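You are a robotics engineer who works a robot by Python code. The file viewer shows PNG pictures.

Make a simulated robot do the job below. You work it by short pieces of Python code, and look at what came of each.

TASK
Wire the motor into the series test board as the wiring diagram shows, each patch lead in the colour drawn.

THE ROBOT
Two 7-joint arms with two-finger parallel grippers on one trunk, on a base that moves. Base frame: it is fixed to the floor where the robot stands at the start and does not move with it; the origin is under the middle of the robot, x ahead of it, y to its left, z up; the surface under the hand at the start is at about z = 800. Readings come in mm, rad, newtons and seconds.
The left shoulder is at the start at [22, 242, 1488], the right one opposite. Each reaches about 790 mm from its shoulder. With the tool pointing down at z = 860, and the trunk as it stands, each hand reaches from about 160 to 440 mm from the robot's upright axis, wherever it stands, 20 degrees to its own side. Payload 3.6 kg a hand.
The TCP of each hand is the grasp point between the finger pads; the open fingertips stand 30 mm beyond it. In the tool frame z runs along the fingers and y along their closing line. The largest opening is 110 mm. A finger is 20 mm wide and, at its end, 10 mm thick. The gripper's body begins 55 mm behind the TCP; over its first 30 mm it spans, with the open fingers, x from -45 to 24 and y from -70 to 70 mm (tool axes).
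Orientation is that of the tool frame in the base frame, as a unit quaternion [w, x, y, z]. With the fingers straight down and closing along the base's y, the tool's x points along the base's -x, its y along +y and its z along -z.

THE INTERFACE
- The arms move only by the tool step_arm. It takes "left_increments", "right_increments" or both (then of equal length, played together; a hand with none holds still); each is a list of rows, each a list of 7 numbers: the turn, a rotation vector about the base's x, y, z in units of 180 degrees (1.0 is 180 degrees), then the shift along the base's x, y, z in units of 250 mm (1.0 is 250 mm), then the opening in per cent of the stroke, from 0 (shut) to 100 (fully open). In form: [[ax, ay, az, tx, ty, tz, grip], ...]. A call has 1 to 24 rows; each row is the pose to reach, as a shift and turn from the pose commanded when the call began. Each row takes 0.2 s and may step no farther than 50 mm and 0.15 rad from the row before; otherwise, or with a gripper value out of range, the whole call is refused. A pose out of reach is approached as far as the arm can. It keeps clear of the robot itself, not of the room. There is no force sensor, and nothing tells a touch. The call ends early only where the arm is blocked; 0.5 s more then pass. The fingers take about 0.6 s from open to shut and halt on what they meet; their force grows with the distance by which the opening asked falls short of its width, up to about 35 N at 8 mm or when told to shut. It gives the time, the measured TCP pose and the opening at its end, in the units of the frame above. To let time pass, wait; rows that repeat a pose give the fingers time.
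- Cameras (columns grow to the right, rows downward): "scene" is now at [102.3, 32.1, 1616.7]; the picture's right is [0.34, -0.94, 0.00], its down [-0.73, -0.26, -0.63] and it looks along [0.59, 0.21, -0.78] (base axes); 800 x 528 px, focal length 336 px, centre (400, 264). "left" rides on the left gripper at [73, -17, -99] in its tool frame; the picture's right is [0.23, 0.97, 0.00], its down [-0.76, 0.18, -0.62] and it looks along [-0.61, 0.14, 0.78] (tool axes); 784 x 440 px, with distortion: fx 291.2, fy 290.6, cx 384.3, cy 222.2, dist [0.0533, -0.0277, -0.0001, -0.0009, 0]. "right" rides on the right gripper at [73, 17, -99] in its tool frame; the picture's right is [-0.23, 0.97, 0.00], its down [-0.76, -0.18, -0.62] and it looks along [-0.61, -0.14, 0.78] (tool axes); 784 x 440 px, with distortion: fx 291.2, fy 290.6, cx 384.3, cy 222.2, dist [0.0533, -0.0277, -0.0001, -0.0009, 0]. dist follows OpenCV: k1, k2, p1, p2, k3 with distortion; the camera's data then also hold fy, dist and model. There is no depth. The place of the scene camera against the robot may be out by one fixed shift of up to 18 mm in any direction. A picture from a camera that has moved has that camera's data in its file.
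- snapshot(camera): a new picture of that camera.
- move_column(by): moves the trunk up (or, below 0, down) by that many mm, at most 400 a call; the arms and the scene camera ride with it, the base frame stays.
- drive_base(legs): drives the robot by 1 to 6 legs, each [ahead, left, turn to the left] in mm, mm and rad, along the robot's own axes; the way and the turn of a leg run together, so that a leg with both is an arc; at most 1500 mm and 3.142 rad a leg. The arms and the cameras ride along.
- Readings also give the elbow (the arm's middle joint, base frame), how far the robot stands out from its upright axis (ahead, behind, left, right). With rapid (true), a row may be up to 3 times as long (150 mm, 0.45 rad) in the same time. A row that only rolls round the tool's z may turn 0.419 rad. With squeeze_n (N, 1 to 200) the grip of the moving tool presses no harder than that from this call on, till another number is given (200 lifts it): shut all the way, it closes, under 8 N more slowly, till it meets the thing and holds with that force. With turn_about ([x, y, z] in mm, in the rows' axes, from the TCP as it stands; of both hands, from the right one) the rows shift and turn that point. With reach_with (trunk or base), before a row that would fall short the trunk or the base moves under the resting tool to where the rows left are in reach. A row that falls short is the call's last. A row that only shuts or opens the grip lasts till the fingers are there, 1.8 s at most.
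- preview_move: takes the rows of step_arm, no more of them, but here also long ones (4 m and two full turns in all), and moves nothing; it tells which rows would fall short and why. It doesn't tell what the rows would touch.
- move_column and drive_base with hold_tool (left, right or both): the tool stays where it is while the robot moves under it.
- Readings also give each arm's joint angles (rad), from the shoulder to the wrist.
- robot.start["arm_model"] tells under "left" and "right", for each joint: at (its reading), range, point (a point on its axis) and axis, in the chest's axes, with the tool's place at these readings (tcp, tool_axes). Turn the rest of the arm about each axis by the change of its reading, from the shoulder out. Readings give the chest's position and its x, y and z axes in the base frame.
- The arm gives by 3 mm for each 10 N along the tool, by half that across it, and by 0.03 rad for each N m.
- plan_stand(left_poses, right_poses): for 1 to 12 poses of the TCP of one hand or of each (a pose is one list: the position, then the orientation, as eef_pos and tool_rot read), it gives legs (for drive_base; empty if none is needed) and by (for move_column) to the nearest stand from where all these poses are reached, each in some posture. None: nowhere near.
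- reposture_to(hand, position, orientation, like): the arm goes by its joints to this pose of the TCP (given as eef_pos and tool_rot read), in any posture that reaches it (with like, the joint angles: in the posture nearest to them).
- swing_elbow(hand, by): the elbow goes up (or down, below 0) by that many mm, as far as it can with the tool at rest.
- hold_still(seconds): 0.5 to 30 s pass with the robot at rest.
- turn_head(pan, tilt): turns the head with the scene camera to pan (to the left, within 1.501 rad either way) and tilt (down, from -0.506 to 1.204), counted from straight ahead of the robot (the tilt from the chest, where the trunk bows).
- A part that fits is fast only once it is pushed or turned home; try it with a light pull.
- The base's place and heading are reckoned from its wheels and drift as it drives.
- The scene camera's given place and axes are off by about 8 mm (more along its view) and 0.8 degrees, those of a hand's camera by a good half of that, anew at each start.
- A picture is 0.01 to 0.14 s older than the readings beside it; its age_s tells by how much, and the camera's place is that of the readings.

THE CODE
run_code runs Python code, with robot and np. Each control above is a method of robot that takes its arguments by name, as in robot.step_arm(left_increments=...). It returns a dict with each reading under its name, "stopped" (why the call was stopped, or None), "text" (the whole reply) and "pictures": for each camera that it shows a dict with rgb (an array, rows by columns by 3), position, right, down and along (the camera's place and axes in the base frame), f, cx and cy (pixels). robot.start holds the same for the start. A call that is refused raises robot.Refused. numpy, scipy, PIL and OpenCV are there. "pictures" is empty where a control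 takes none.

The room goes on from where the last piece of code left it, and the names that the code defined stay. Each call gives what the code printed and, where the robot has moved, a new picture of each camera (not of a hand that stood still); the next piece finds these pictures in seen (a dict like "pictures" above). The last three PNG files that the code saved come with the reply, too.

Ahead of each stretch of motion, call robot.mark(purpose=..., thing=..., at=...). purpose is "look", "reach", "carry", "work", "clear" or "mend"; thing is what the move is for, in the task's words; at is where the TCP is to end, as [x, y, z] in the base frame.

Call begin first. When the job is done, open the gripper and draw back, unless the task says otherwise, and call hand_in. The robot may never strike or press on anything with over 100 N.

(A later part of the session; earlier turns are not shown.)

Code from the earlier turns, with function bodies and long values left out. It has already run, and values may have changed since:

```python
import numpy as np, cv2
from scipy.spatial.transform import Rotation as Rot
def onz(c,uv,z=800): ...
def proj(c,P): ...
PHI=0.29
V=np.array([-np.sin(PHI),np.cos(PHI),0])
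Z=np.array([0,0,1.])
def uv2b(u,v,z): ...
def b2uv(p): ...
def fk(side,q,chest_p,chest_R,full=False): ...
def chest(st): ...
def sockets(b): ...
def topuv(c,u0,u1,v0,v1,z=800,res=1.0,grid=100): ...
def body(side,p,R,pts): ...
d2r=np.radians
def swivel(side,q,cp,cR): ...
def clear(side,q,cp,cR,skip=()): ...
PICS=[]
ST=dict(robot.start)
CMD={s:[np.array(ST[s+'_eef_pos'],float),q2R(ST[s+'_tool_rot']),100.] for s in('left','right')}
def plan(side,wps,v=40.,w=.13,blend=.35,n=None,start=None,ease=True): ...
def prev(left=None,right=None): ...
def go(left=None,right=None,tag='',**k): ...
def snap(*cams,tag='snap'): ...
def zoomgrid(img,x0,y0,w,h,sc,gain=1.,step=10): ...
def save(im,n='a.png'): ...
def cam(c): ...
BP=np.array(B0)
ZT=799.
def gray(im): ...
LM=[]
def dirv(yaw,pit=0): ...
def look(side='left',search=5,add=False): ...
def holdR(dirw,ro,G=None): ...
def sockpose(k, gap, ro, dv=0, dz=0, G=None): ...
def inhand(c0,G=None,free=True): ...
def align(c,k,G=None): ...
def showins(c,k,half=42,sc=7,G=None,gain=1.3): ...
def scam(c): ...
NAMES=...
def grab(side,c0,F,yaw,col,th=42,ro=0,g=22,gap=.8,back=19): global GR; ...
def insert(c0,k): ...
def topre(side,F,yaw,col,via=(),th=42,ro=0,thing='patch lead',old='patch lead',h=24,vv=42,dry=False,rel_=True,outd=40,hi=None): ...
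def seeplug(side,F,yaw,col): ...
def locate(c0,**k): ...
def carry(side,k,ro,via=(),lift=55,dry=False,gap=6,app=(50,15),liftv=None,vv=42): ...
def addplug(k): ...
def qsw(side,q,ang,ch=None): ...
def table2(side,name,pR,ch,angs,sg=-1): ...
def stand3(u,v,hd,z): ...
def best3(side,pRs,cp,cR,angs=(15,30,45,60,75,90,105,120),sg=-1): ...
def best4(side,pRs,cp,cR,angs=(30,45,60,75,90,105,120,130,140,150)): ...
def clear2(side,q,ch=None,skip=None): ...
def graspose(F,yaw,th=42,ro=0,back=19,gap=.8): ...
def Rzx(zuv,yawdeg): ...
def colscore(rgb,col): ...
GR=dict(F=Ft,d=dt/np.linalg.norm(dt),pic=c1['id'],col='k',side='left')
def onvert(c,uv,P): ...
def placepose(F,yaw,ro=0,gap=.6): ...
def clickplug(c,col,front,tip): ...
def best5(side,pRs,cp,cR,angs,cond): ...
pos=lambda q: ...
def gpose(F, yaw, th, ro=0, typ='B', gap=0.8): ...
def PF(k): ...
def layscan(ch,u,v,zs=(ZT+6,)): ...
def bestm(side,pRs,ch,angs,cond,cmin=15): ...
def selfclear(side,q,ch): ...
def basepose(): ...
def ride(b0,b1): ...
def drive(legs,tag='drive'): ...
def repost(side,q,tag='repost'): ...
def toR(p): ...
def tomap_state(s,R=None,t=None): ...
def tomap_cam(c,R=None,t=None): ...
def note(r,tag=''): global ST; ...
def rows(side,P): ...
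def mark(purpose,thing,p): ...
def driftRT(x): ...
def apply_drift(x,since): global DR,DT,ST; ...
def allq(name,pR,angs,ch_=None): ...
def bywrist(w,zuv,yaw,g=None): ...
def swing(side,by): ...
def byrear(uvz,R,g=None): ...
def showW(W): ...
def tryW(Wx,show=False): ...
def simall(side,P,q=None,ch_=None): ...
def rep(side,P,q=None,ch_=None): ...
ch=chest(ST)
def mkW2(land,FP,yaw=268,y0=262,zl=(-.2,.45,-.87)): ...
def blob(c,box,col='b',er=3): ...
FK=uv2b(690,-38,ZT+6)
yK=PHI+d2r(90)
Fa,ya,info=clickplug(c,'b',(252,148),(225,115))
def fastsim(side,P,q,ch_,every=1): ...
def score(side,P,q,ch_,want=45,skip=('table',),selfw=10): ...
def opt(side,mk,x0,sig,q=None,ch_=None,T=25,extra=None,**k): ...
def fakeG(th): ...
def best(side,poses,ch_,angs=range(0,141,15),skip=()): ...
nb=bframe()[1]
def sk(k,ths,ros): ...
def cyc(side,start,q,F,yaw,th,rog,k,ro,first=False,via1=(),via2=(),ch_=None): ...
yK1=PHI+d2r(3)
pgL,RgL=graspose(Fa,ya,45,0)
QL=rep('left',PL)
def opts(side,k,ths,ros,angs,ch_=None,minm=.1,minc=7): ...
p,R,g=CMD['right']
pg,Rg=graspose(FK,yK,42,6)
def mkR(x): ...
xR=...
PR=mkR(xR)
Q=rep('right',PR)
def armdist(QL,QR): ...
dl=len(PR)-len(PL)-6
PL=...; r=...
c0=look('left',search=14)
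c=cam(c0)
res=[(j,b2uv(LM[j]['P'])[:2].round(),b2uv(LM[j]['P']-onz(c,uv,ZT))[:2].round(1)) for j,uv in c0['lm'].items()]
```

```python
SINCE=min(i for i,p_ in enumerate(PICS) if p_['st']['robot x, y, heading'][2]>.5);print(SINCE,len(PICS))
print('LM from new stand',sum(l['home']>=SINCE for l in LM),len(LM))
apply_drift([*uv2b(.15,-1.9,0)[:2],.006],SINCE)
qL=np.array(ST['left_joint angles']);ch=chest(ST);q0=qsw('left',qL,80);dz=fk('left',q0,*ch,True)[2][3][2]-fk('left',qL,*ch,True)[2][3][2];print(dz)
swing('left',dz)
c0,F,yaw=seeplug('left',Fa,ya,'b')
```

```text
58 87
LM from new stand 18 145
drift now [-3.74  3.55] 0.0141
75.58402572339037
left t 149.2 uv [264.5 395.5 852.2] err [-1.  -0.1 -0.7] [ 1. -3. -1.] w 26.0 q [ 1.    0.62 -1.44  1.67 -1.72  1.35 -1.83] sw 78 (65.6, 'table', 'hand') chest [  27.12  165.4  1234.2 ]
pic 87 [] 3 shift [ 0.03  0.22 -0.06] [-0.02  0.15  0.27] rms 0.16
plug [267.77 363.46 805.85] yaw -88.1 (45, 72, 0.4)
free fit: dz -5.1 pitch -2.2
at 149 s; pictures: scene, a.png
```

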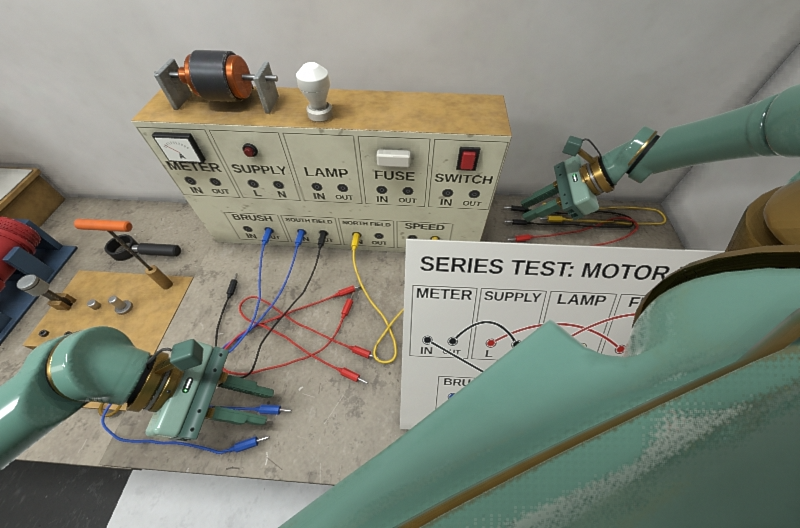

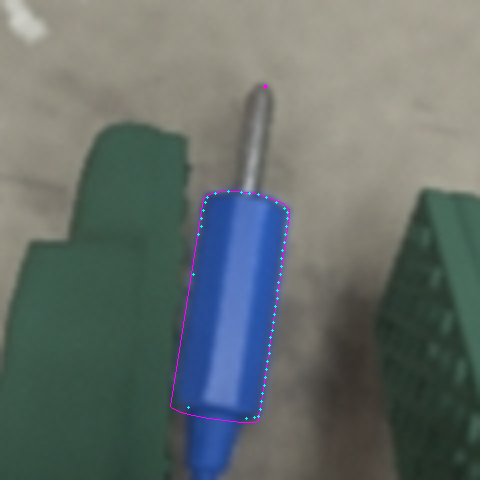

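```python
c1=grab('left',c0,F,yaw,'b',th=45)
carry('left','BI',12,dry=True)
```

```text
left t 150.6 uv [265.4 396.5 829.9] err [-1.7 -1.   0.1] [-1. -2. -5.] w 10.9 q [ 0.97  0.59 -1.45  1.59 -1.72  1.33 -1.88] sw 78 (42.8, 'table', 'hand') chest [  26.93  165.2  1234.2 ]
pic 87 [] 19 shift [ 0.24 -0.09 -0.22] [0.29 0.04 0.13]
pic 88 [] 17 shift [ 0.62  0.29 -0.39] [0.3  0.55 0.85]
plug moved [-0.35 -0.34  0.  ] in tool [ 6.67  0.2  39.87] [0.71 0.   0.71] (44, 0.27) corner over table 1.2
0 [267. 397. 845.] [ 0.99  0.61 -1.44  1.62 -1.72  1.34 -1.84] 78 (56.1, 'table', 'hand')
1 [268. 397. 871.] [ 1.03  0.63 -1.43  1.69 -1.72  1.37 -1.79] 77 (82.7, 'table', 'hand')
2 [277. 402. 885.] [ 1.03  0.64 -1.39  1.71 -1.71  1.35 -1.72] 77 (95.9, 'table', 'hand')
3 [295. 412. 885.] [ 1.01  0.64 -1.35  1.68 -1.71  1.3  -1.62] 75 (96.1, 'table', 'hand')
4 [314. 423. 885.] [ 0.99  0.63 -1.31  1.65 -1.71  1.23 -1.5 ] 74 (96.0, 'table', 'hand')
5 [332. 433. 886.] [ 0.97  0.62 -1.27  1.63 -1.73  1.17 -1.37] 72 (95.9, 'table', 'hand')
6 [351. 443. 886.] [ 0.96  0.61 -1.24  1.6  -1.75  1.1  -1.24] 71 (95.8, 'table', 'hand')
7 [369. 453. 886.] [ 0.95  0.59 -1.22  1.58 -1.8   1.04 -1.08] 69 (95.7, 'table', 'hand')
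8 [388. 463. 886.] [ 0.94  0.56 -1.2   1.56 -1.86  0.98 -0.92] 68 (95.6, 'table', 'hand')
9 [406. 474. 887.] [ 0.94  0.53 -1.18  1.53 -1.95  0.92 -0.74] 66 (95.5, 'table', 'hand')
10 [424. 484. 887.] [ 0.94  0.5  -1.17  1.5  -2.05  0.89 -0.55] 65 (95.5, 'table', 'hand')
11 [443. 494. 887.] [ 0.94  0.46 -1.15  1.47 -2.17  0.87 -0.36] 63 (95.5, 'table', 'hand')
12 [461. 504. 887.] [ 0.94  0.41 -1.13  1.42 -2.31  0.86 -0.17] 61 (86.7, 'thandle', 'hand')
13 [480. 512. 886.] [ 0.94  0.35 -1.11  1.36 -2.46  0.88  0.  ] 58 (76.1, 'plugBO', 'hand')
14 [500. 515. 882.] [ 0.97  0.28 -1.11  1.24 -2.41  0.85 -0.05] 57 (58.6, 'plugBO', 'hand')
15 [521. 515. 875.] [ 1.    0.2  -1.11  1.1  -2.36  0.81 -0.12] 56 (41.2, 'plugBO', 'hand')
16 [530. 515. 873.] [ 1.01  0.16 -1.1   1.03 -2.33  0.8  -0.16] 55 (34.4, 'plugBO', 'hand')
sim left 17 rows; worst (34.4, 'plugBO', 'hand', 16) margin 0.40 err 0.0 q [ 1.01  0.16 -1.1   1.03 -2.33  0.8  -0.16] swivel 55
preview: every row is in reach
at 151 s; pictures: scene, left, a.png
```

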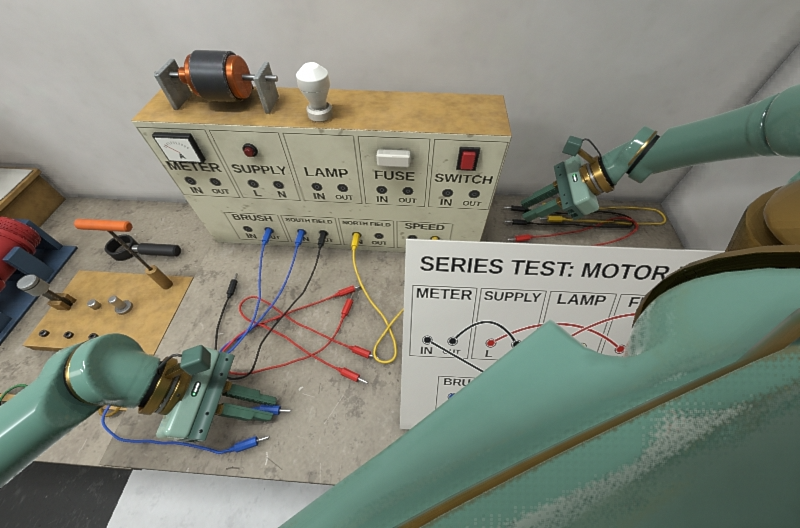

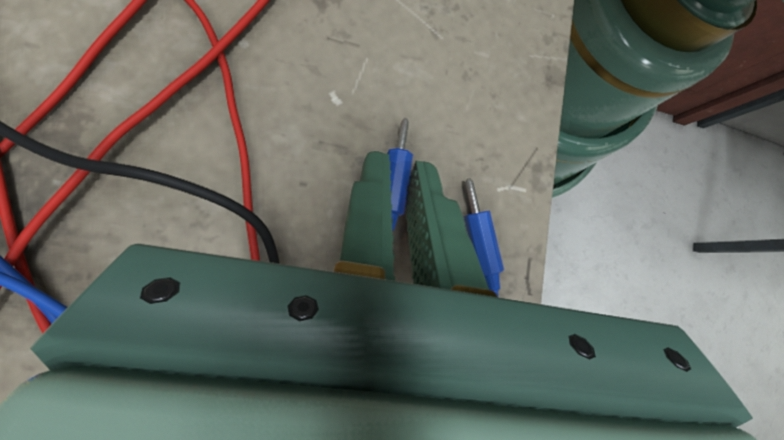

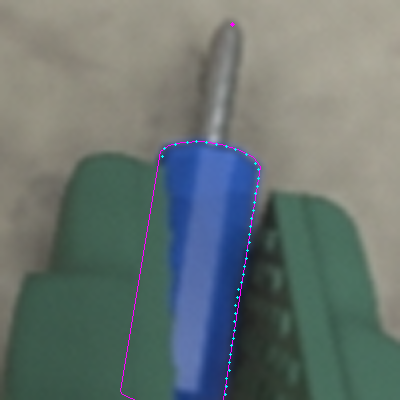

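```python
def arrive(side,k,ba=False,search=9,sp=1.5,sr=.003):
    c0=look(side,search=search);c=locate(c0,sp=sp,sr=sr)
    align(c,k);print('in hand',inhand(c0)[0],'at grasp',inhand(PICS[GR['pic']])[0]);save(showins(c,k,sc=6));return c0
c0=carry('left','BI',12,lift=72,gap=10,app=(45,18))
```

```text
sim left 17 rows; worst (36.5, 'plugBO', 'hand', 16) margin 0.44 err 0.0 q [ 1.01  0.18 -1.11  1.06 -2.34  0.8  -0.14] swivel 55
preview: every row is in reach
left t 154.4 uv [523.2 514.5 872. ] err [-2.3 -1.3 -0.7] [ 2.  1. -2.] w 10.9 q [ 1.01  0.19 -1.12  1.08 -2.34  0.8  -0.12] sw 56 (37.9, 'plugBO', 'hand') chest [  27.13  165.2  1234.2 ]
pic 89 ['BI'] 15 shift [-0.37  0.71 -0.34] [-1.38  1.27  2.07] rms 0.25
tip: gap 11.26 dv -0.17 dz -1.18 | yaw 0.1 pitch -0.2 deg
in hand [ 0.34  0.06 -0.11 -0.1   0.03] at grasp [ 0.21  0.12 -0.06 -0.09  0.01]
at 154 s; pictures: scene, left, a.png
```

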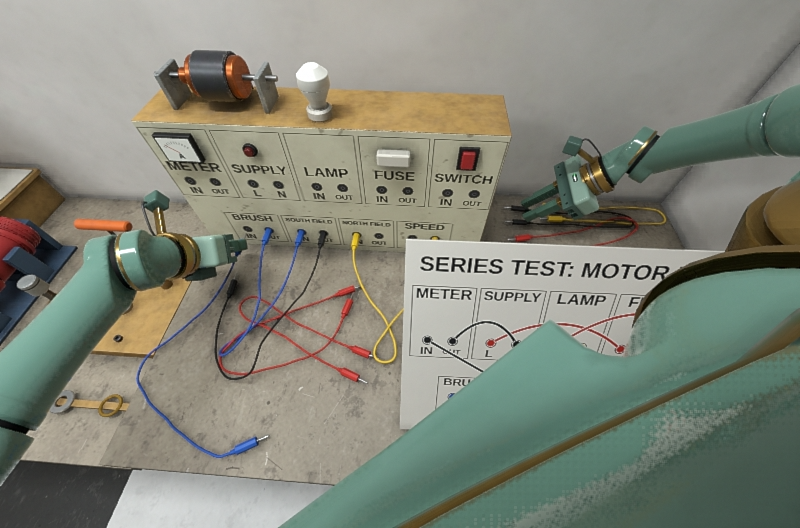

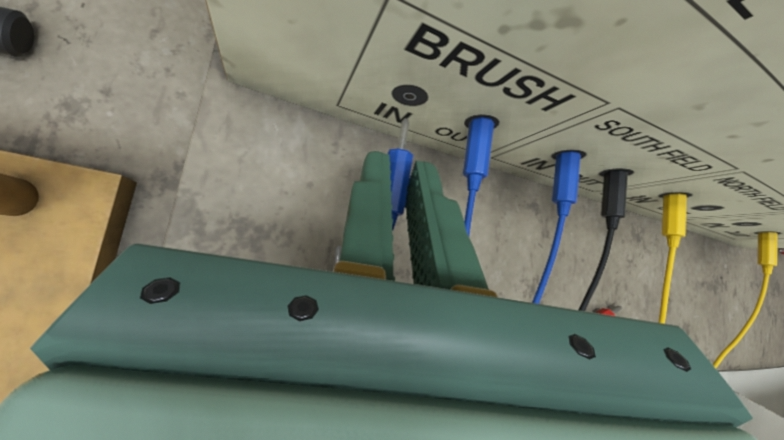

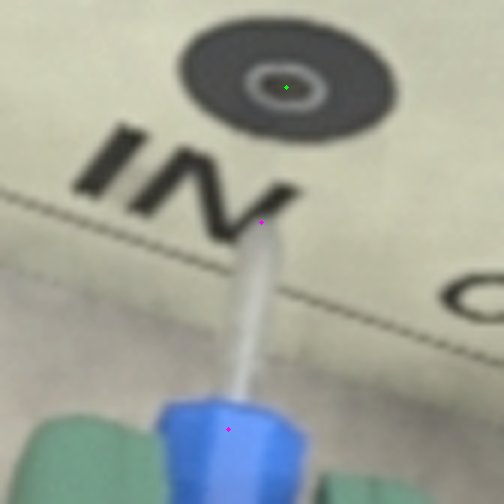

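```python
c1=insert(c0,'BI')
s=snap('scene');save(topuv(scam(s),150,620,150,700,z=806,res=.7),'top.png')
```

```text
left t 155.4 uv [539.7 514.5 872.8] err [-1.4 -1.4 -1.1] [2. 5. 1.] w 10.9 q [ 1.04  0.13 -1.12  0.97 -2.3   0.79 -0.18] sw 56 (26.2, 'meter', 'hand') chest [  27.22  165.5  1234.2 ]
pic 90 [] 8 shift [0.27 0.88 0.45] [ 0.07 -0.26  0.67] rms 0.42
tip: gap -4.72 dv 0.20 dz -0.13 | yaw -0.0 pitch -0.3 deg
in hand [ 0.14  0.05 -0.07 -0.1   0.02]
left t 156.6 uv [553.9 516.4 873.3] err [-5.1 -0.8 -0.6] [-3. 13. -2.] w 10.9 q [ 1.07  0.06 -1.11  0.83 -2.23  0.78 -0.26] sw 55 (11.7, 'meter', 'hand') chest [  26.03  164.88 1233.2 ]
pic 91 [] 4 shift [-0.08 -0.38 -0.29] [-0.1   0.07  0.43] rms 0.27
tip: gap -18.54 dv 0.10 dz -0.52 | yaw -0.1 pitch -0.8 deg
left t 157.3 uv [553.7 516.2 873.1] err [-0.4  0.4 -0.8] [ 1.  7. -2.] w 10.9 q [ 1.07  0.07 -1.11  0.86 -2.25  0.77 -0.24] sw 55 (13.3, 'meter', 'hand') chest [  27.71  166.21 1232.1 ]
pic 92 [] 4 shift [-0.12 -0.06 -0.38] [0.16 0.14 1.08] rms 0.31
tip: gap -18.45 dv 0.10 dz -0.44 | yaw 0.0 pitch -0.4 deg
in hand [ 0.15  0.08 -0.03 -0.05  0.02]
at 157 s; pictures: scene, left, a.png, top.png
```

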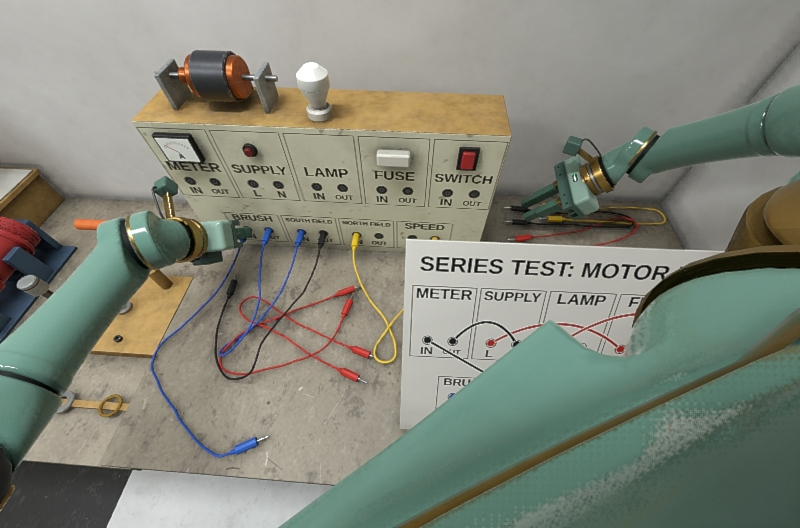

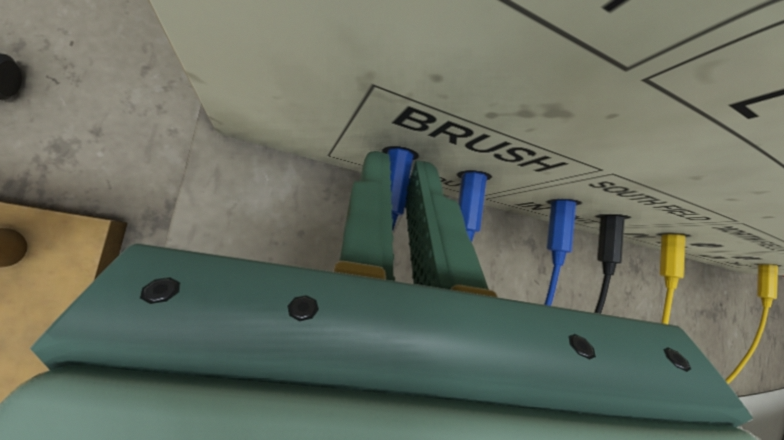

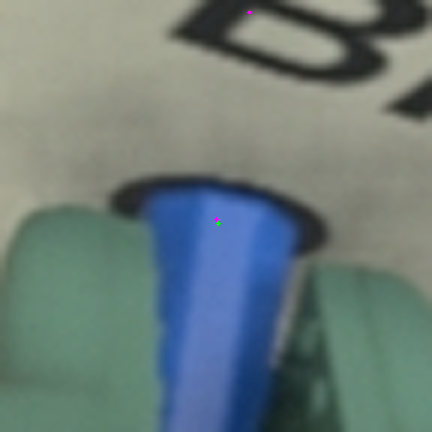

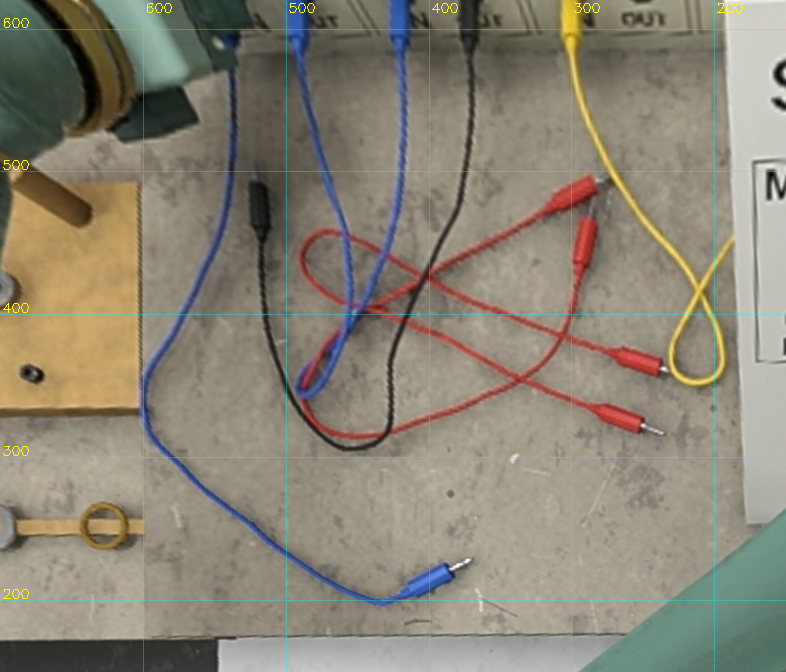

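```python
addplug('BI');ch=chest(ST)
Fb=uv2b(222,386,ZT+6);yb=PHI+d2r(-63)
pgL,RgL=graspose(Fb,yb,42,0);p,R,g=CMD['left']
P1=plan('left',[(p-R[:,2]*40,R,22),(pgL+Z*69+uv2b(20,15,0),RgL,24),(pgL+Z*24,RgL,24)],v=[25,42,25],w=.14,start=[p,R,22]);Q1=rep('left',P1)
G=dict(F=RgL.T@(Fb-pgL),d=RgL.T@dirv(yb))
def mkC(x,ro=22,k='NO',G=G,st=None):
    p1,R1=sockpose(k,8,ro,G=G);Rv=Rot.from_rotvec(Z*d2r(x[3])).as_matrix()@holdR(nb,x[4],G)
    return plan('left',[(pgL+Z*60,RgL),(uv2b(*x[:3]),Rv),(p1-nb*22+Z*8,R1),(p1,R1),(p1+nb*30,R1)],v=[28,42,42,22,15],w=.14,start=[pgL,RgL,0])
for ro in (20,24):
    xC=opt('left',lambda x:mkC(x,ro),[420,300,900,-15,30],[20,20,10,8,6],q=Q1[-1],T=15,want=10);Qc=rep('left',mkC(xC,ro),Q1[-1]);print(np.array(Qc)[:,[1,4]].T)
```

```text
13 rows; env (21.6, 'meter', 'hand') 0 self 128 12 margin 0.46 err 0.0 q [ 0.83  0.94 -1.39  2.03 -1.89  0.96 -1.24] sw 84
opt 96 evals 56.2 -> 26.0 [471.43, 334.43, 914.49, -54.2, 53.86]
21 rows; env (9.9, 'plugNI', 'hand') 19 self 115 17 margin 0.07 err 0.0 q [ 1.08 -0.22 -1.51  1.02 -2.63  0.77  0.66] sw 63
[[ 0.93  0.96  0.91  0.76  0.61  0.46  0.29  0.12 -0.09 -0.19 -0.1  -0.03  0.02  0.04  0.04  0.01 -0.03 -0.09 -0.15 -0.2  -0.22]
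 [-1.89 -1.89 -1.87 -1.8  -1.73 -1.66 -1.59 -1.53 -1.49 -1.48 -1.49 -1.55 -1.66 -1.82 -2.06 -2.39 -2.72 -2.79 -2.73 -2.66 -2.63]]
opt 96 evals 45.8 -> 20.7 [484.21, 359.42, 905.02, -49.69, 52.01]
20 rows; env (7.4, 'plugNI', 'hand') 18 self 115 16 margin 0.15 err 0.0 q [ 1.07 -0.2  -1.5   1.02 -2.54  0.71  0.64] sw 63
[[ 0.93  0.96  0.91  0.76  0.61  0.46  0.29  0.11 -0.14 -0.18 -0.07  0.    0.04  0.05  0.03 -0.01 -0.07 -0.13 -0.18 -0.2 ]
 [-1.89 -1.89 -1.86 -1.79 -1.72 -1.65 -1.58 -1.52 -1.48 -1.47 -1.49 -1.56 -1.7  -1.91 -2.25 -2.63 -2.72 -2.64 -2.57 -2.54]]
at 157 s; pictures: none, as the robot has not moved
```

```python
c0,F,yaw=topre('left',Fb,yb,'b',th=42,thing='blue patch lead, other plug',old='blue plug in BRUSH IN',hi=Z*69+uv2b(20,15,0))
```

```text
sim left 13 rows; worst (21.6, 'meter', 'hand', 0) margin 0.46 err 0.0 q [ 0.83  0.94 -1.39  2.03 -1.89  0.96 -1.24] swivel 83
preview: every row is in reach
left t 158.0 uv [554.4 514.2 872.9] err [ 0.8 -1.3 -1. ] [ 5. -1.  2.] w 23.7 q [ 1.06  0.07 -1.11  0.86 -2.25  0.76 -0.24] sw 55 (13.8, 'meter', 'hand') chest [  27.61  166.01 1232.1 ]
left t 161.1 uv [205.5 413.2 855.4] err [-1.8 -1.5  1.8] [ 4. -1. -4.] w 26.0 q [ 0.83  0.95 -1.39  2.04 -1.89  0.96 -1.24] sw 84 (66.0, 'table', 'hand') chest [  27.52  165.9  1232.1 ]
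pic 94 [] 12 shift [-0.42 -0.62 -0.6 ] [ 0.96 -0.03 -1.1 ] rms 0.49
plug [223.88 383.74 805.85] yaw -62.0 (51, 71, 0.32)
free fit: dz -3.9 pitch -1.6
at 161 s; pictures: scene, left, a.png
```

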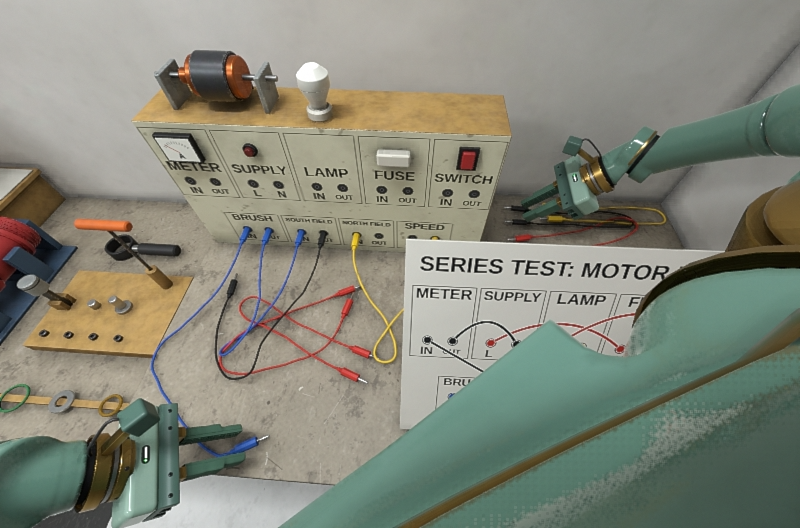

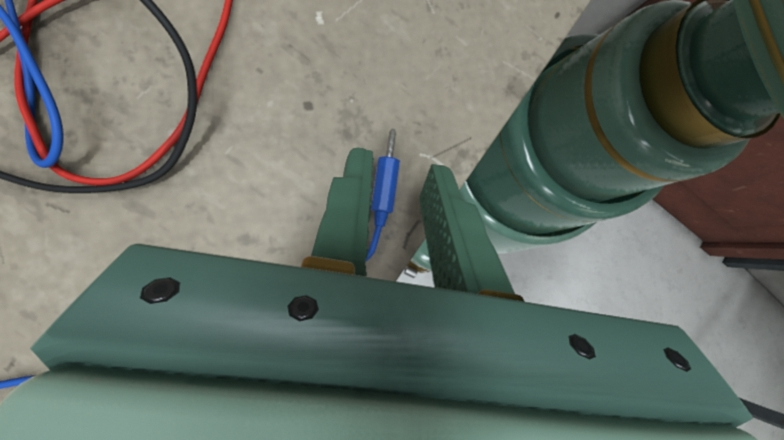

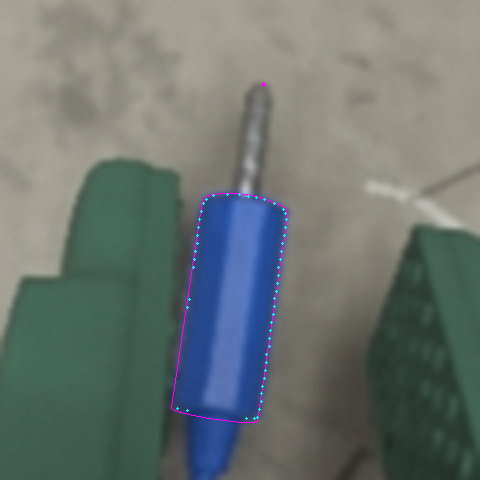

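```python
c1=grab('left',c0,F,yaw,'b',th=42)
def mkC(x,ro=23,k='NO',ext=True):
    p0,R0,_=CMD['left'];p1,R1=sockpose(k,7,ro);Rv=Rot.from_rotvec(Z*d2r(x[3])).as_matrix()@holdR(nb,x[4])
    W_=[(p0+Z*65,R0),(uv2b(*x[:3]),Rv),(p1-nb*20+Z*8,R1),(p1,R1)]
    P_=plan('left',W_,v=[28,42,36,18],w=.13)
    return P_+([(p1+nb*15,R1,0),(p1+nb*29,R1,0)] if ext else [])
for x in ([470,330,905,-30,38],[480,320,905,-25,35],[484,350,905,-40,45]):
    Qc=rep('left',mkC(x));print(np.array(Qc)[:,[1,4]].T)
```

```text
left t 162.7 uv [209.2 412.3 828.9] err [-0.8 -0.6 -0.2] [-0. -2. -2.] w 10.7 q [ 0.79  0.91 -1.4   1.96 -1.89  0.92 -1.25] sw 83 (40.8, 'table', 'hand') chest [  27.42  165.8  1232.2 ]
pic 94 [] 18 shift [-0.35 -0.59 -0.63] [ 0.48  0.25 -1.45]
pic 95 [] 13 shift [ 0.08 -0.55  0.71] [ 0.56 -0.43  0.09]
plug moved [0.93 0.19 0.  ] in tool [ 7.63 -0.12 38.46] [ 0.74 -0.01  0.67] (23, 0.33) corner over table 0.4
18 rows; env (7.7, 'plugNI', 'hand') 17 self 98 14 margin 0.05 err 0.0 q [ 0.96 -0.23 -1.32  1.02 -2.68  0.81  0.48] sw 49
[[ 0.93  0.96  0.94  0.83  0.7   0.58  0.46  0.34  0.22  0.15  0.11  0.08  0.03 -0.05 -0.1  -0.13 -0.18 -0.23]
 [-1.9  -1.9  -1.91 -1.89 -1.87 -1.85 -1.83 -1.8  -1.78 -1.82 -1.98 -2.22 -2.5  -2.79 -2.81 -2.79 -2.73 -2.68]]
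18 rows; env (7.7, 'plugNI', 'hand') 17 self 95 14 margin 0.04 err 0.0 q [ 0.94 -0.23 -1.29  1.02 -2.7   0.82  0.44] sw 47
[[ 0.93  0.95  0.94  0.85  0.73  0.61  0.5   0.38  0.27  0.16  0.11  0.07  0.01 -0.06 -0.11 -0.13 -0.18 -0.23]
 [-1.9  -1.9  -1.91 -1.91 -1.92 -1.92 -1.92 -1.92 -1.91 -1.91 -2.05 -2.28 -2.55 -2.82 -2.83 -2.8  -2.75 -2.7 ]]
20 rows; env (7.7, 'plugNI', 'hand') 19 self 107 16 margin 0.09 err 0.0 q [ 1.01 -0.21 -1.41  1.02 -2.62  0.76  0.56] sw 56
[[ 0.93  0.96  0.94  0.82  0.69  0.55  0.42  0.28  0.15  0.04  0.04  0.05  0.06  0.05  0.01 -0.04 -0.09 -0.12 -0.16 -0.21]
 [-1.9  -1.9  -1.9  -1.85 -1.8  -1.74 -1.68 -1.63 -1.58 -1.55 -1.62 -1.72 -1.89 -2.14 -2.44 -2.75 -2.77 -2.74 -2.68 -2.62]]
at 163 s; pictures: scene, left, a.png
```

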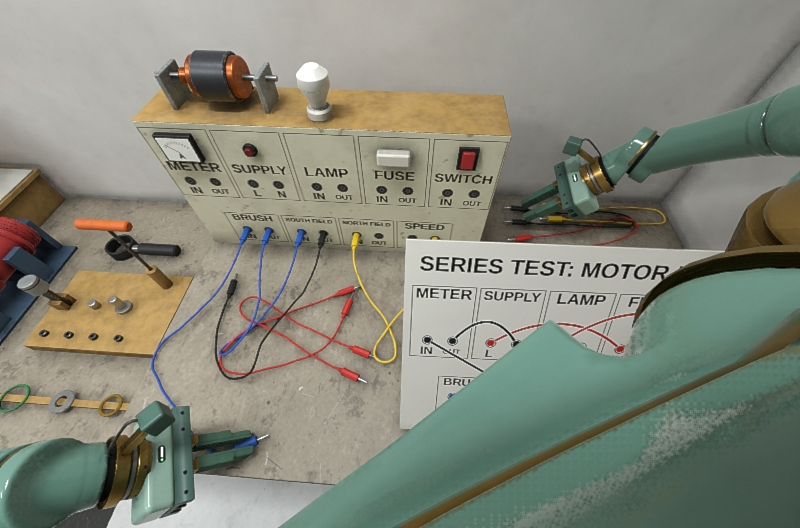

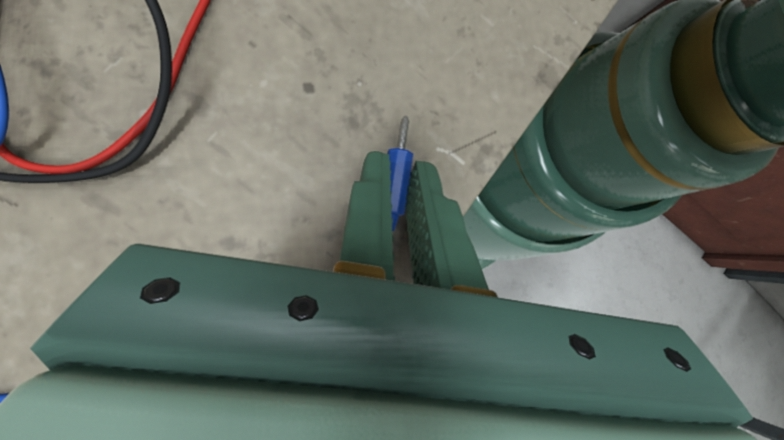

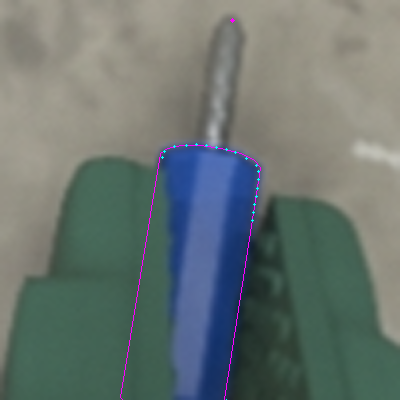

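```python
Pc=mkC([480,350,915,-42,45],ext=False);rep('left',Pc);prev(left=Pc)
mark('carry','blue patch lead to '+NAMES['NO'],sockpose('NO',-18,23)[0]);r=go(left=Pc,tag='carry')
c0=arrive('left','NO',search=6)
```

```text
18 rows; env (18.0, 'plugNI', 'hand') 17 self 107 16 margin 0.09 err 0.0 q [ 0.98 -0.12 -1.43  1.21 -2.74  0.84  0.65] sw 56
preview: every row is in reach
left t 166.7 uv [532.2 254.  872.1] err [-1.  -1.8  0.8] [-1. -0. -7.] w 10.6 q [ 0.98 -0.12 -1.44  1.21 -2.73  0.83  0.65] sw 57 (18.0, 'plugNI', 'hand') chest [  27.62  165.81 1232.1 ]
pic 96 ['NO', 'PI'] 4 shift [-0.15  0.58 -0.78] [0.49 0.2  1.43] rms 0.32
tip: gap 7.25 dv -0.56 dz 0.06 | yaw -0.2 pitch -0.0 deg
in hand [-0.21  0.01 -0.03 -0.13  0.01] at grasp [ 0.11  0.06 -0.04 -0.13 -0.  ]
at 167 s; pictures: scene, left, a.png
```

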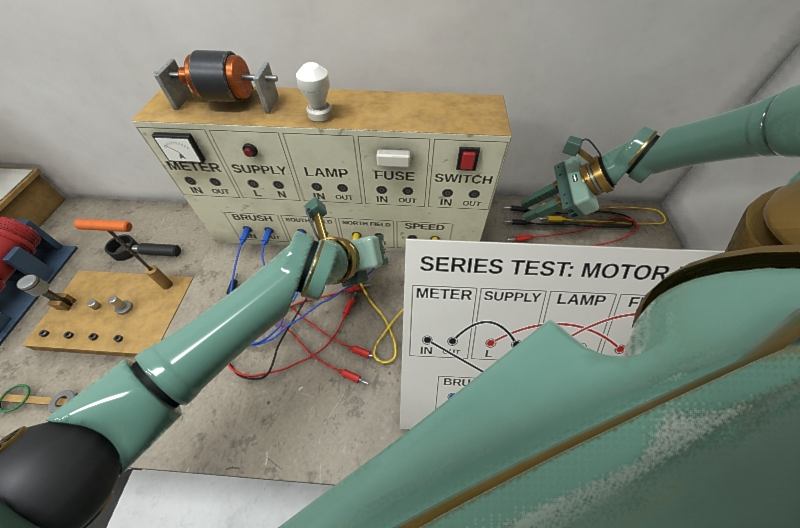

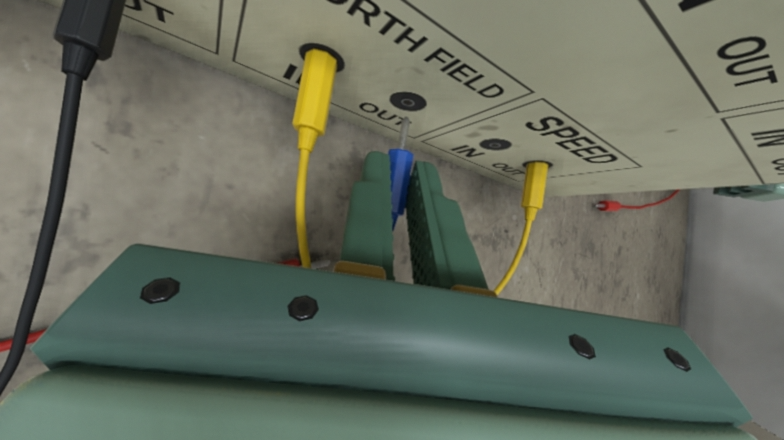

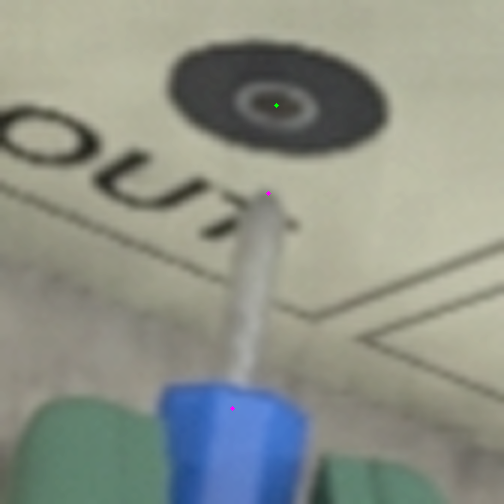

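```python
c1=insert(c0,'NO')
s=snap('scene');save(topuv(scam(s),150,620,150,700,z=806,res=.7),'top.png')
```

```text
left t 168.1 uv [544.1 256.  871.5] err [-1.2 -0.6  0.3] [-1. -1. -6.] w 10.6 q [ 1.   -0.15 -1.43  1.14 -2.68  0.8   0.62] sw 56 (10.4, 'plugNI', 'hand') chest [  27.52  165.8  1232.2 ]
pic 97 ['NO', 'PI'] 2 shift [ 0.58  0.45 -0.32] [-0.09  0.11  1.45] rms 0.56
tip: gap -4.44 dv -0.16 dz -0.14 | yaw -0.3 pitch -0.0 deg
in hand [-0.24 -0.   -0.02 -0.08  0.01]
left t 169.2 uv [557.3 255.3 871.6] err [-5.  -2.6  0.4] [-5. 10. -5.] w 10.6 q [ 1.02 -0.21 -1.42  1.02 -2.6   0.77  0.55] sw 57 (8.7, 'plugNI', 'hand') chest [  24.84  164.47 1233.2 ]
pic 98 [] 1 shift [0.86 0.59 0.08] [ 0.28 -0.3  -0.39] rms 0.64
tip: gap -18.54 dv -0.30 dz -0.37 | yaw -0.4 pitch -0.6 deg
left t 170.0 uv [557.  255.  871.3] err [-0.5 -1.5  0.1] [ 1. -1. -1.] w 10.6 q [ 1.01 -0.2  -1.42  1.05 -2.64  0.77  0.58] sw 56 (9.0, 'plugNI', 'hand') chest [  28.22  165.81 1232.9 ]
pic 99 [] 1 shift [0.93 0.71 0.1 ] [ 0.32 -0.32 -0.42] rms 0.72
tip: gap -18.36 dv -0.31 dz 0.31 | yaw -0.1 pitch 0.0 deg
in hand [ 0.02  0.05 -0.01 -0.12  0.01]
at 170 s; pictures: scene, left, a.png, top.png
```

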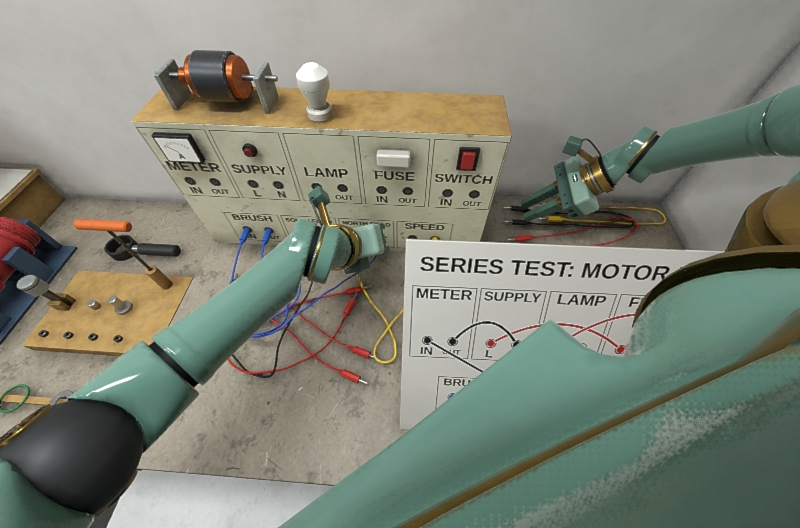

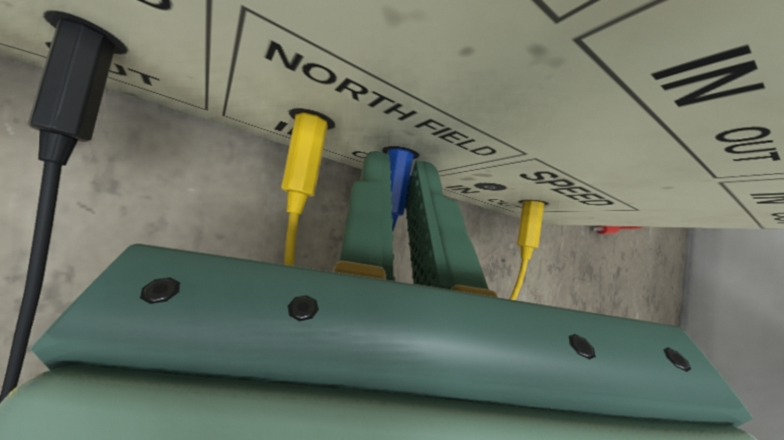

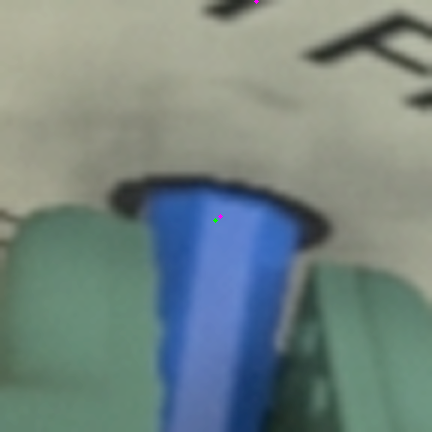

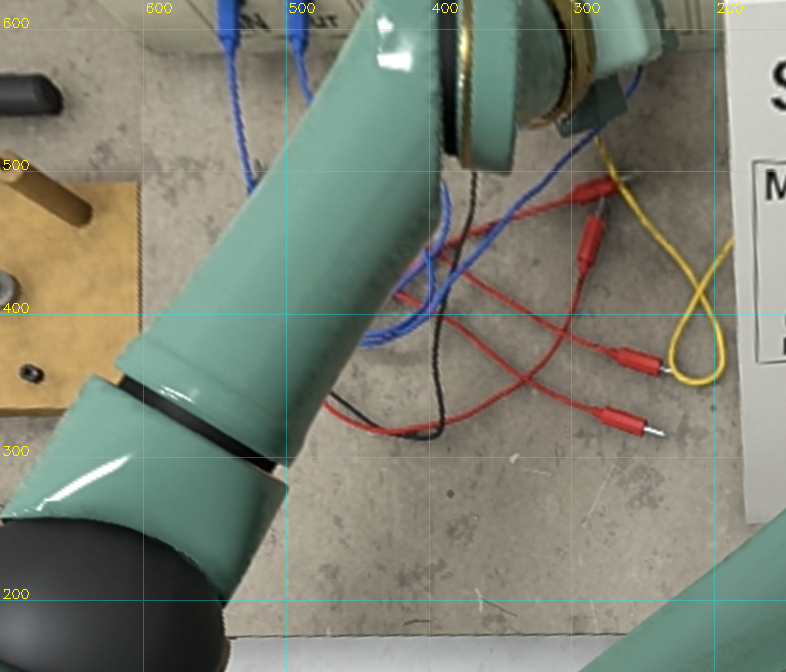

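```python
addplug('NO')
FK1=uv2b(494,519,ZT+6)
topre('left',FK1,yK1,'k',th=43,ro=12,h=48,hi=Z*80+uv2b(0,-25,0),dry=True)
```

```text
0 [549. 260. 881.] [ 1.01 -0.15 -1.42  1.15 -2.68  0.82  0.61] 57 (15.8, 'plugNI', 'hand')
1 [532. 271. 896.] [ 1.03 -0.06 -1.42  1.3  -2.71  0.89  0.65] 58 (35.7, 'plugNI', 'hand')
2 [520. 305. 900.] [ 1.05  0.03 -1.42  1.39 -2.71  0.92  0.64] 61 (52.7, 'plugSO', 'hand')
3 [507. 345. 903.] [ 1.07  0.13 -1.42  1.45 -2.68  0.92  0.6 ] 64 (47.5, 'button', 'hand')
4 [495. 385. 905.] [ 1.09  0.23 -1.41  1.5  -2.64  0.91  0.56] 67 (57.8, 'button', 'hand')
5 [483. 425. 907.] [ 1.11  0.32 -1.41  1.53 -2.59  0.89  0.51] 70 (74.0, 'button', 'hand')
6 [471. 465. 909.] [ 1.13  0.4  -1.41  1.55 -2.53  0.87  0.45] 72 (89.2, 'plugBO', 'hand')
7 [462. 499. 906.] [ 1.14  0.46 -1.41  1.53 -2.47  0.83  0.38] 75 (94.4, 'plugBI', 'hand')
8 [462. 516. 887.] [ 1.12  0.46 -1.41  1.46 -2.4   0.76  0.31] 75 (84.9, 'thandle', 'hand')
9 [462. 523. 879.] [ 1.11  0.46 -1.41  1.42 -2.37  0.73  0.28] 76 (75.0, 'thandle', 'hand')
sim left 10 rows; worst (15.8, 'plugNI', 'hand', 0) margin 0.15 err 0.0 q [ 1.11  0.46 -1.41  1.42 -2.37  0.73  0.28] swivel 76
preview: every row is in reach
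at 170 s; pictures: scene
```

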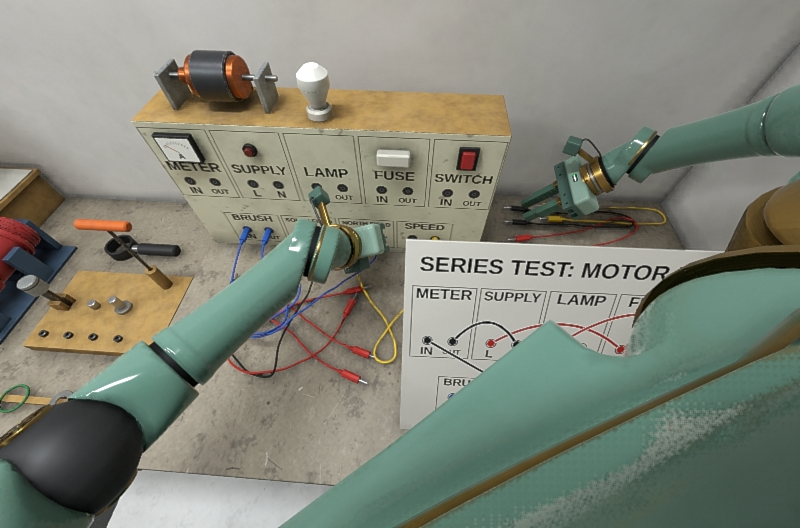

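```python
c0,F,yaw=topre('left',FK1,yK1,'k',th=43,ro=12,h=48,hi=Z*85+uv2b(0,-25,0),outd=58,thing='black patch lead, free plug',old='blue plug in NORTH FIELD OUT')
s=snap('scene');save(topuv(scam(s),150,620,150,700,z=806,res=.7),'top.png')
```

```text
sim left 11 rows; worst (15.5, 'plugNI', 'hand', 0) margin 0.13 err 0.0 q [ 1.11  0.45 -1.41  1.42 -2.37  0.73  0.28] swivel 75
preview: every row is in reach
left t 170.8 uv [557.  255.2 870.1] err [-0.5 -1.3 -1.1] [ 0. -1.  1.] w 24.7 q [ 1.01 -0.2  -1.42  1.05 -2.64  0.77  0.58] sw 56 (8.5, 'plugNI', 'hand') chest [  27.72  165.51 1232.9 ]
left t 173.4 uv [461.2 521.9 877.8] err [-0.2 -0.8 -0.8] [ 1. -1.  1.] w 25.9 q [ 1.1   0.45 -1.4   1.42 -2.38  0.73  0.28] sw 75 (76.4, 'thandle', 'hand') chest [  26.73  164.69 1233.7 ]
pic 101 ['PI'] 26 shift [-0.19  0.08 -0.02] [0.93 0.29 0.99] rms 0.38
plug [494.   519.   805.85] yaw 3.0 None
at 173 s; pictures: scene, left, a.png, top.png
```

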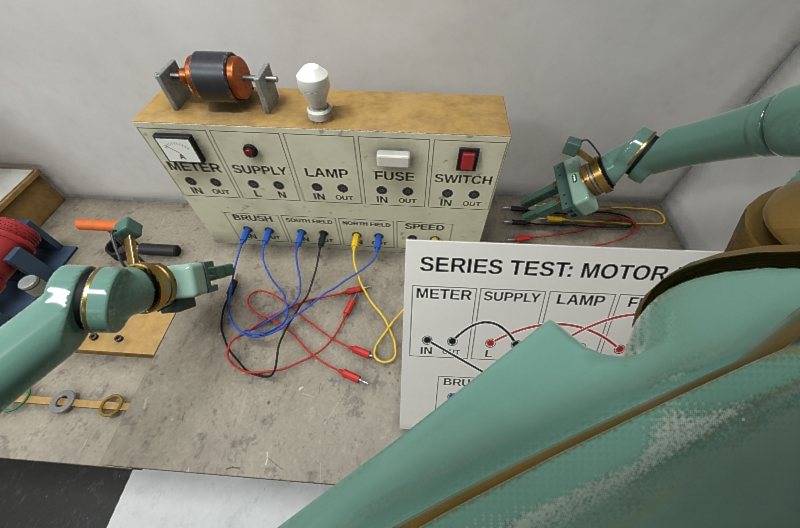

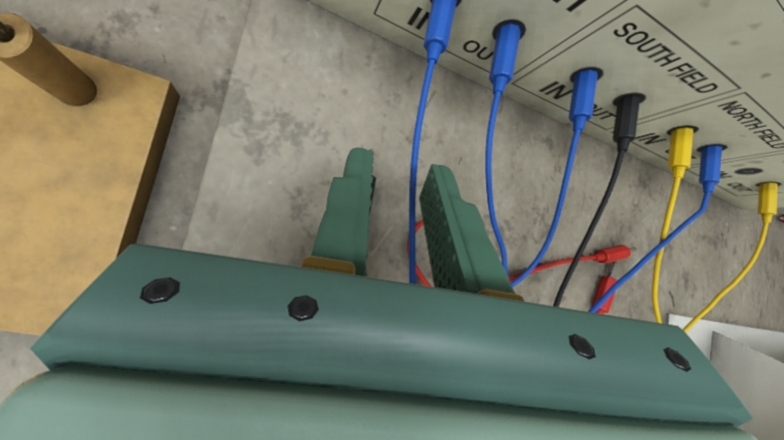

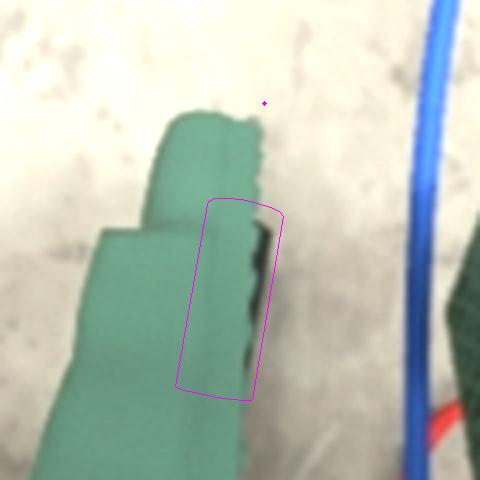

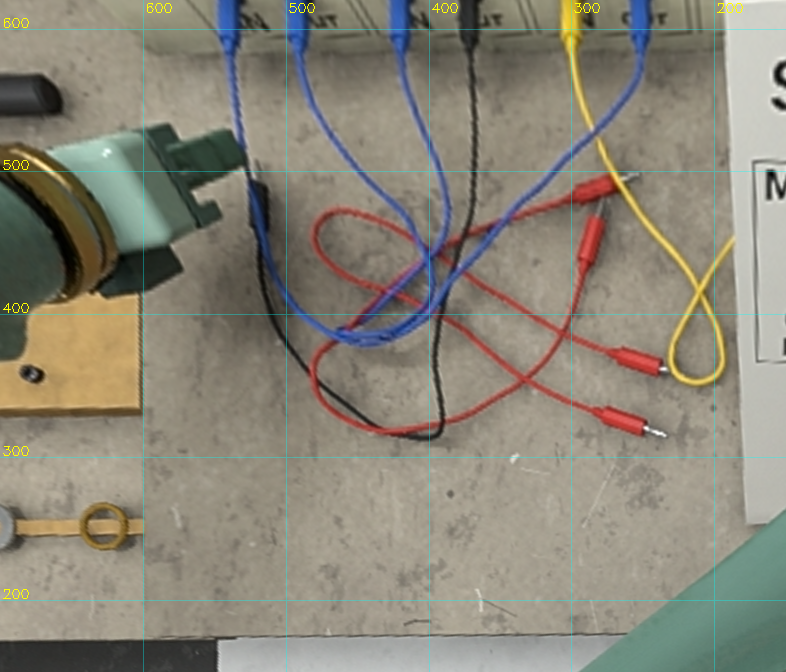

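```python
cL=cam(c0);cS=scam(s)
def ridge(c,col,rows_,x0,x1):
    f=c['rgb'].astype(float);sc_={'b':f[...,2]-f[...,0],'r':f[...,0]-f[...,1],'y':f[...,0]-f[...,2]}[col];o=[]
    for y in rows_:
        w=np.maximum(sc_[y,x0:x1]-25,0)
        if w.sum()>0:o.append((x0+(w*np.arange(x1-x0)).sum()/w.sum(),y))
    return np.array(o)
A=ridge(cL,'b',range(70,280,20),400,440);B=ridge(cS,'b',range(250,322,2),222,246)
def tri_curve(c1,A,c2,B,zs=np.arange(800,900,.5)):
    from scipy.interpolate import interp1d
    t=np.linspace(0,len(B)-1,600);BB=np.c_[np.interp(t,range(len(B)),B[:,0]),np.interp(t,range(len(B)),B[:,1])]
    for a in A:
        X=np.array([onz(c1,a,z) for z in zs]);d=np.linalg.norm(proj(c2,X)[:,None]-BB[None],axis=2).min(1);i=d.argmin();print(a.round(),b2uv(X[i]).round(1),round(d[i],1))
tri_curve(cL,A,cS,B)
print('BI rear in scene',proj(cS,sockets(BP)['BI']-nb*30),'socket MI',proj(cS,sockets(BP)['MI']))
save(zoomgrid(s['rgb'],200,220,300,340,8) if False else cv2.resize(s['rgb'][215:345,195:305],None,fx=7,fy=7,interpolation=cv2.INTER_CUBIC),'z.png')
print('black plug in scene',b2uv(onz(cS,np.array([233.5,280.]),ZT+6)),b2uv(onz(cS,np.array([230.5,294.]),ZT+6)))
```

```text
[429.  70.] [543.  511.3 851. ] 4.6
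[425.  90.] [534.1 509.9 847.5] 0.1
[421. 110.] [523.5 509.3 846.5] 0.0
[418. 130.] [512.8 508.4 845.5] 0.1
[415. 150.] [502.1 507.2 845. ] 0.1
[413. 170.] [491.6 505.5 844.5] 0.1
[412. 190.] [481.2 503.4 843.5] 0.1
[412. 210.] [470.6 501.3 843.5] 0.2
[411. 230.] [460.2 498.8 843. ] 0.0
[412. 250.] [449.9 496.3 843.5] 0.1
[412. 270.] [439.5 494.1 843.5] 0.1
BI rear in scene [242.13 240.27] socket MI [190.21 180.85]
black plug in scene [491.55 521.73 805.85] [460.27 515.87 805.85]
at 173 s; pictures: z.png
```

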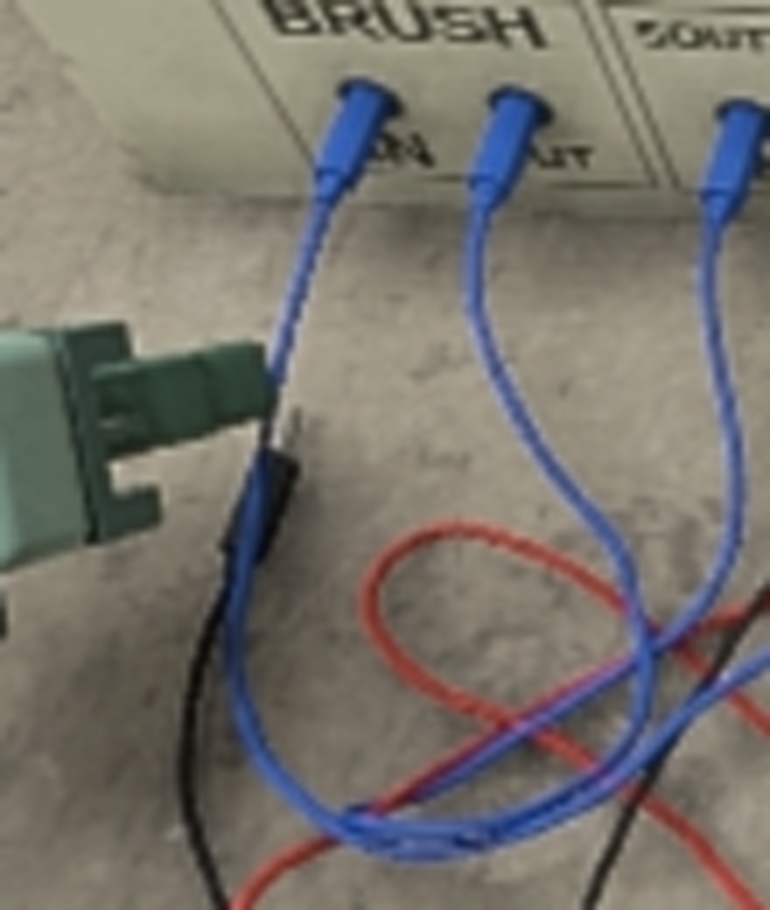

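```python
FK1=uv2b(492,521,ZT+6);yK1=PHI+d2r(8)
pg_,Rg_=graspose(FK1,yK1,43,3);zt=Rg_[:,2]
P1=plan('left',[(pg_-zt*62+V*15,Rg_,22),(pg_-zt*30+V*2,Rg_,22)],v=[22,14],w=.1);rep('left',P1)
mark('reach','black patch lead, free plug',pg_);r=go(left=P1,tag='pre')
c0,F,yaw=seeplug('left',FK1,yK1,'k')
```

```text
6 rows; env (83.1, 'thandle', 'hand') 0 self 172 5 margin 0.04 err 0.0 q [ 1.03  0.46 -1.42  1.51 -2.83  0.86  0.53] sw 73
left t 175.0 uv [439.6 516.6 851.3] err [ 0.5 -1.4 -0.1] [ 4. -0. -3.] w 24.8 q [ 1.03  0.46 -1.44  1.52 -2.84  0.86  0.55] sw 74 (62.1, 'table', 'hand') chest [  26.83  164.59 1234.  ]
pic 103 [] 18 shift [-0.52  0.55 -0.39] [-0.51 -0.01  2.75] rms 0.43
plug [491.27 520.18 805.85] yaw 2.8 (69, 72, 0.51)
free fit: dz -3.2 pitch 1.5
at 175 s; pictures: scene, left, a.png
```

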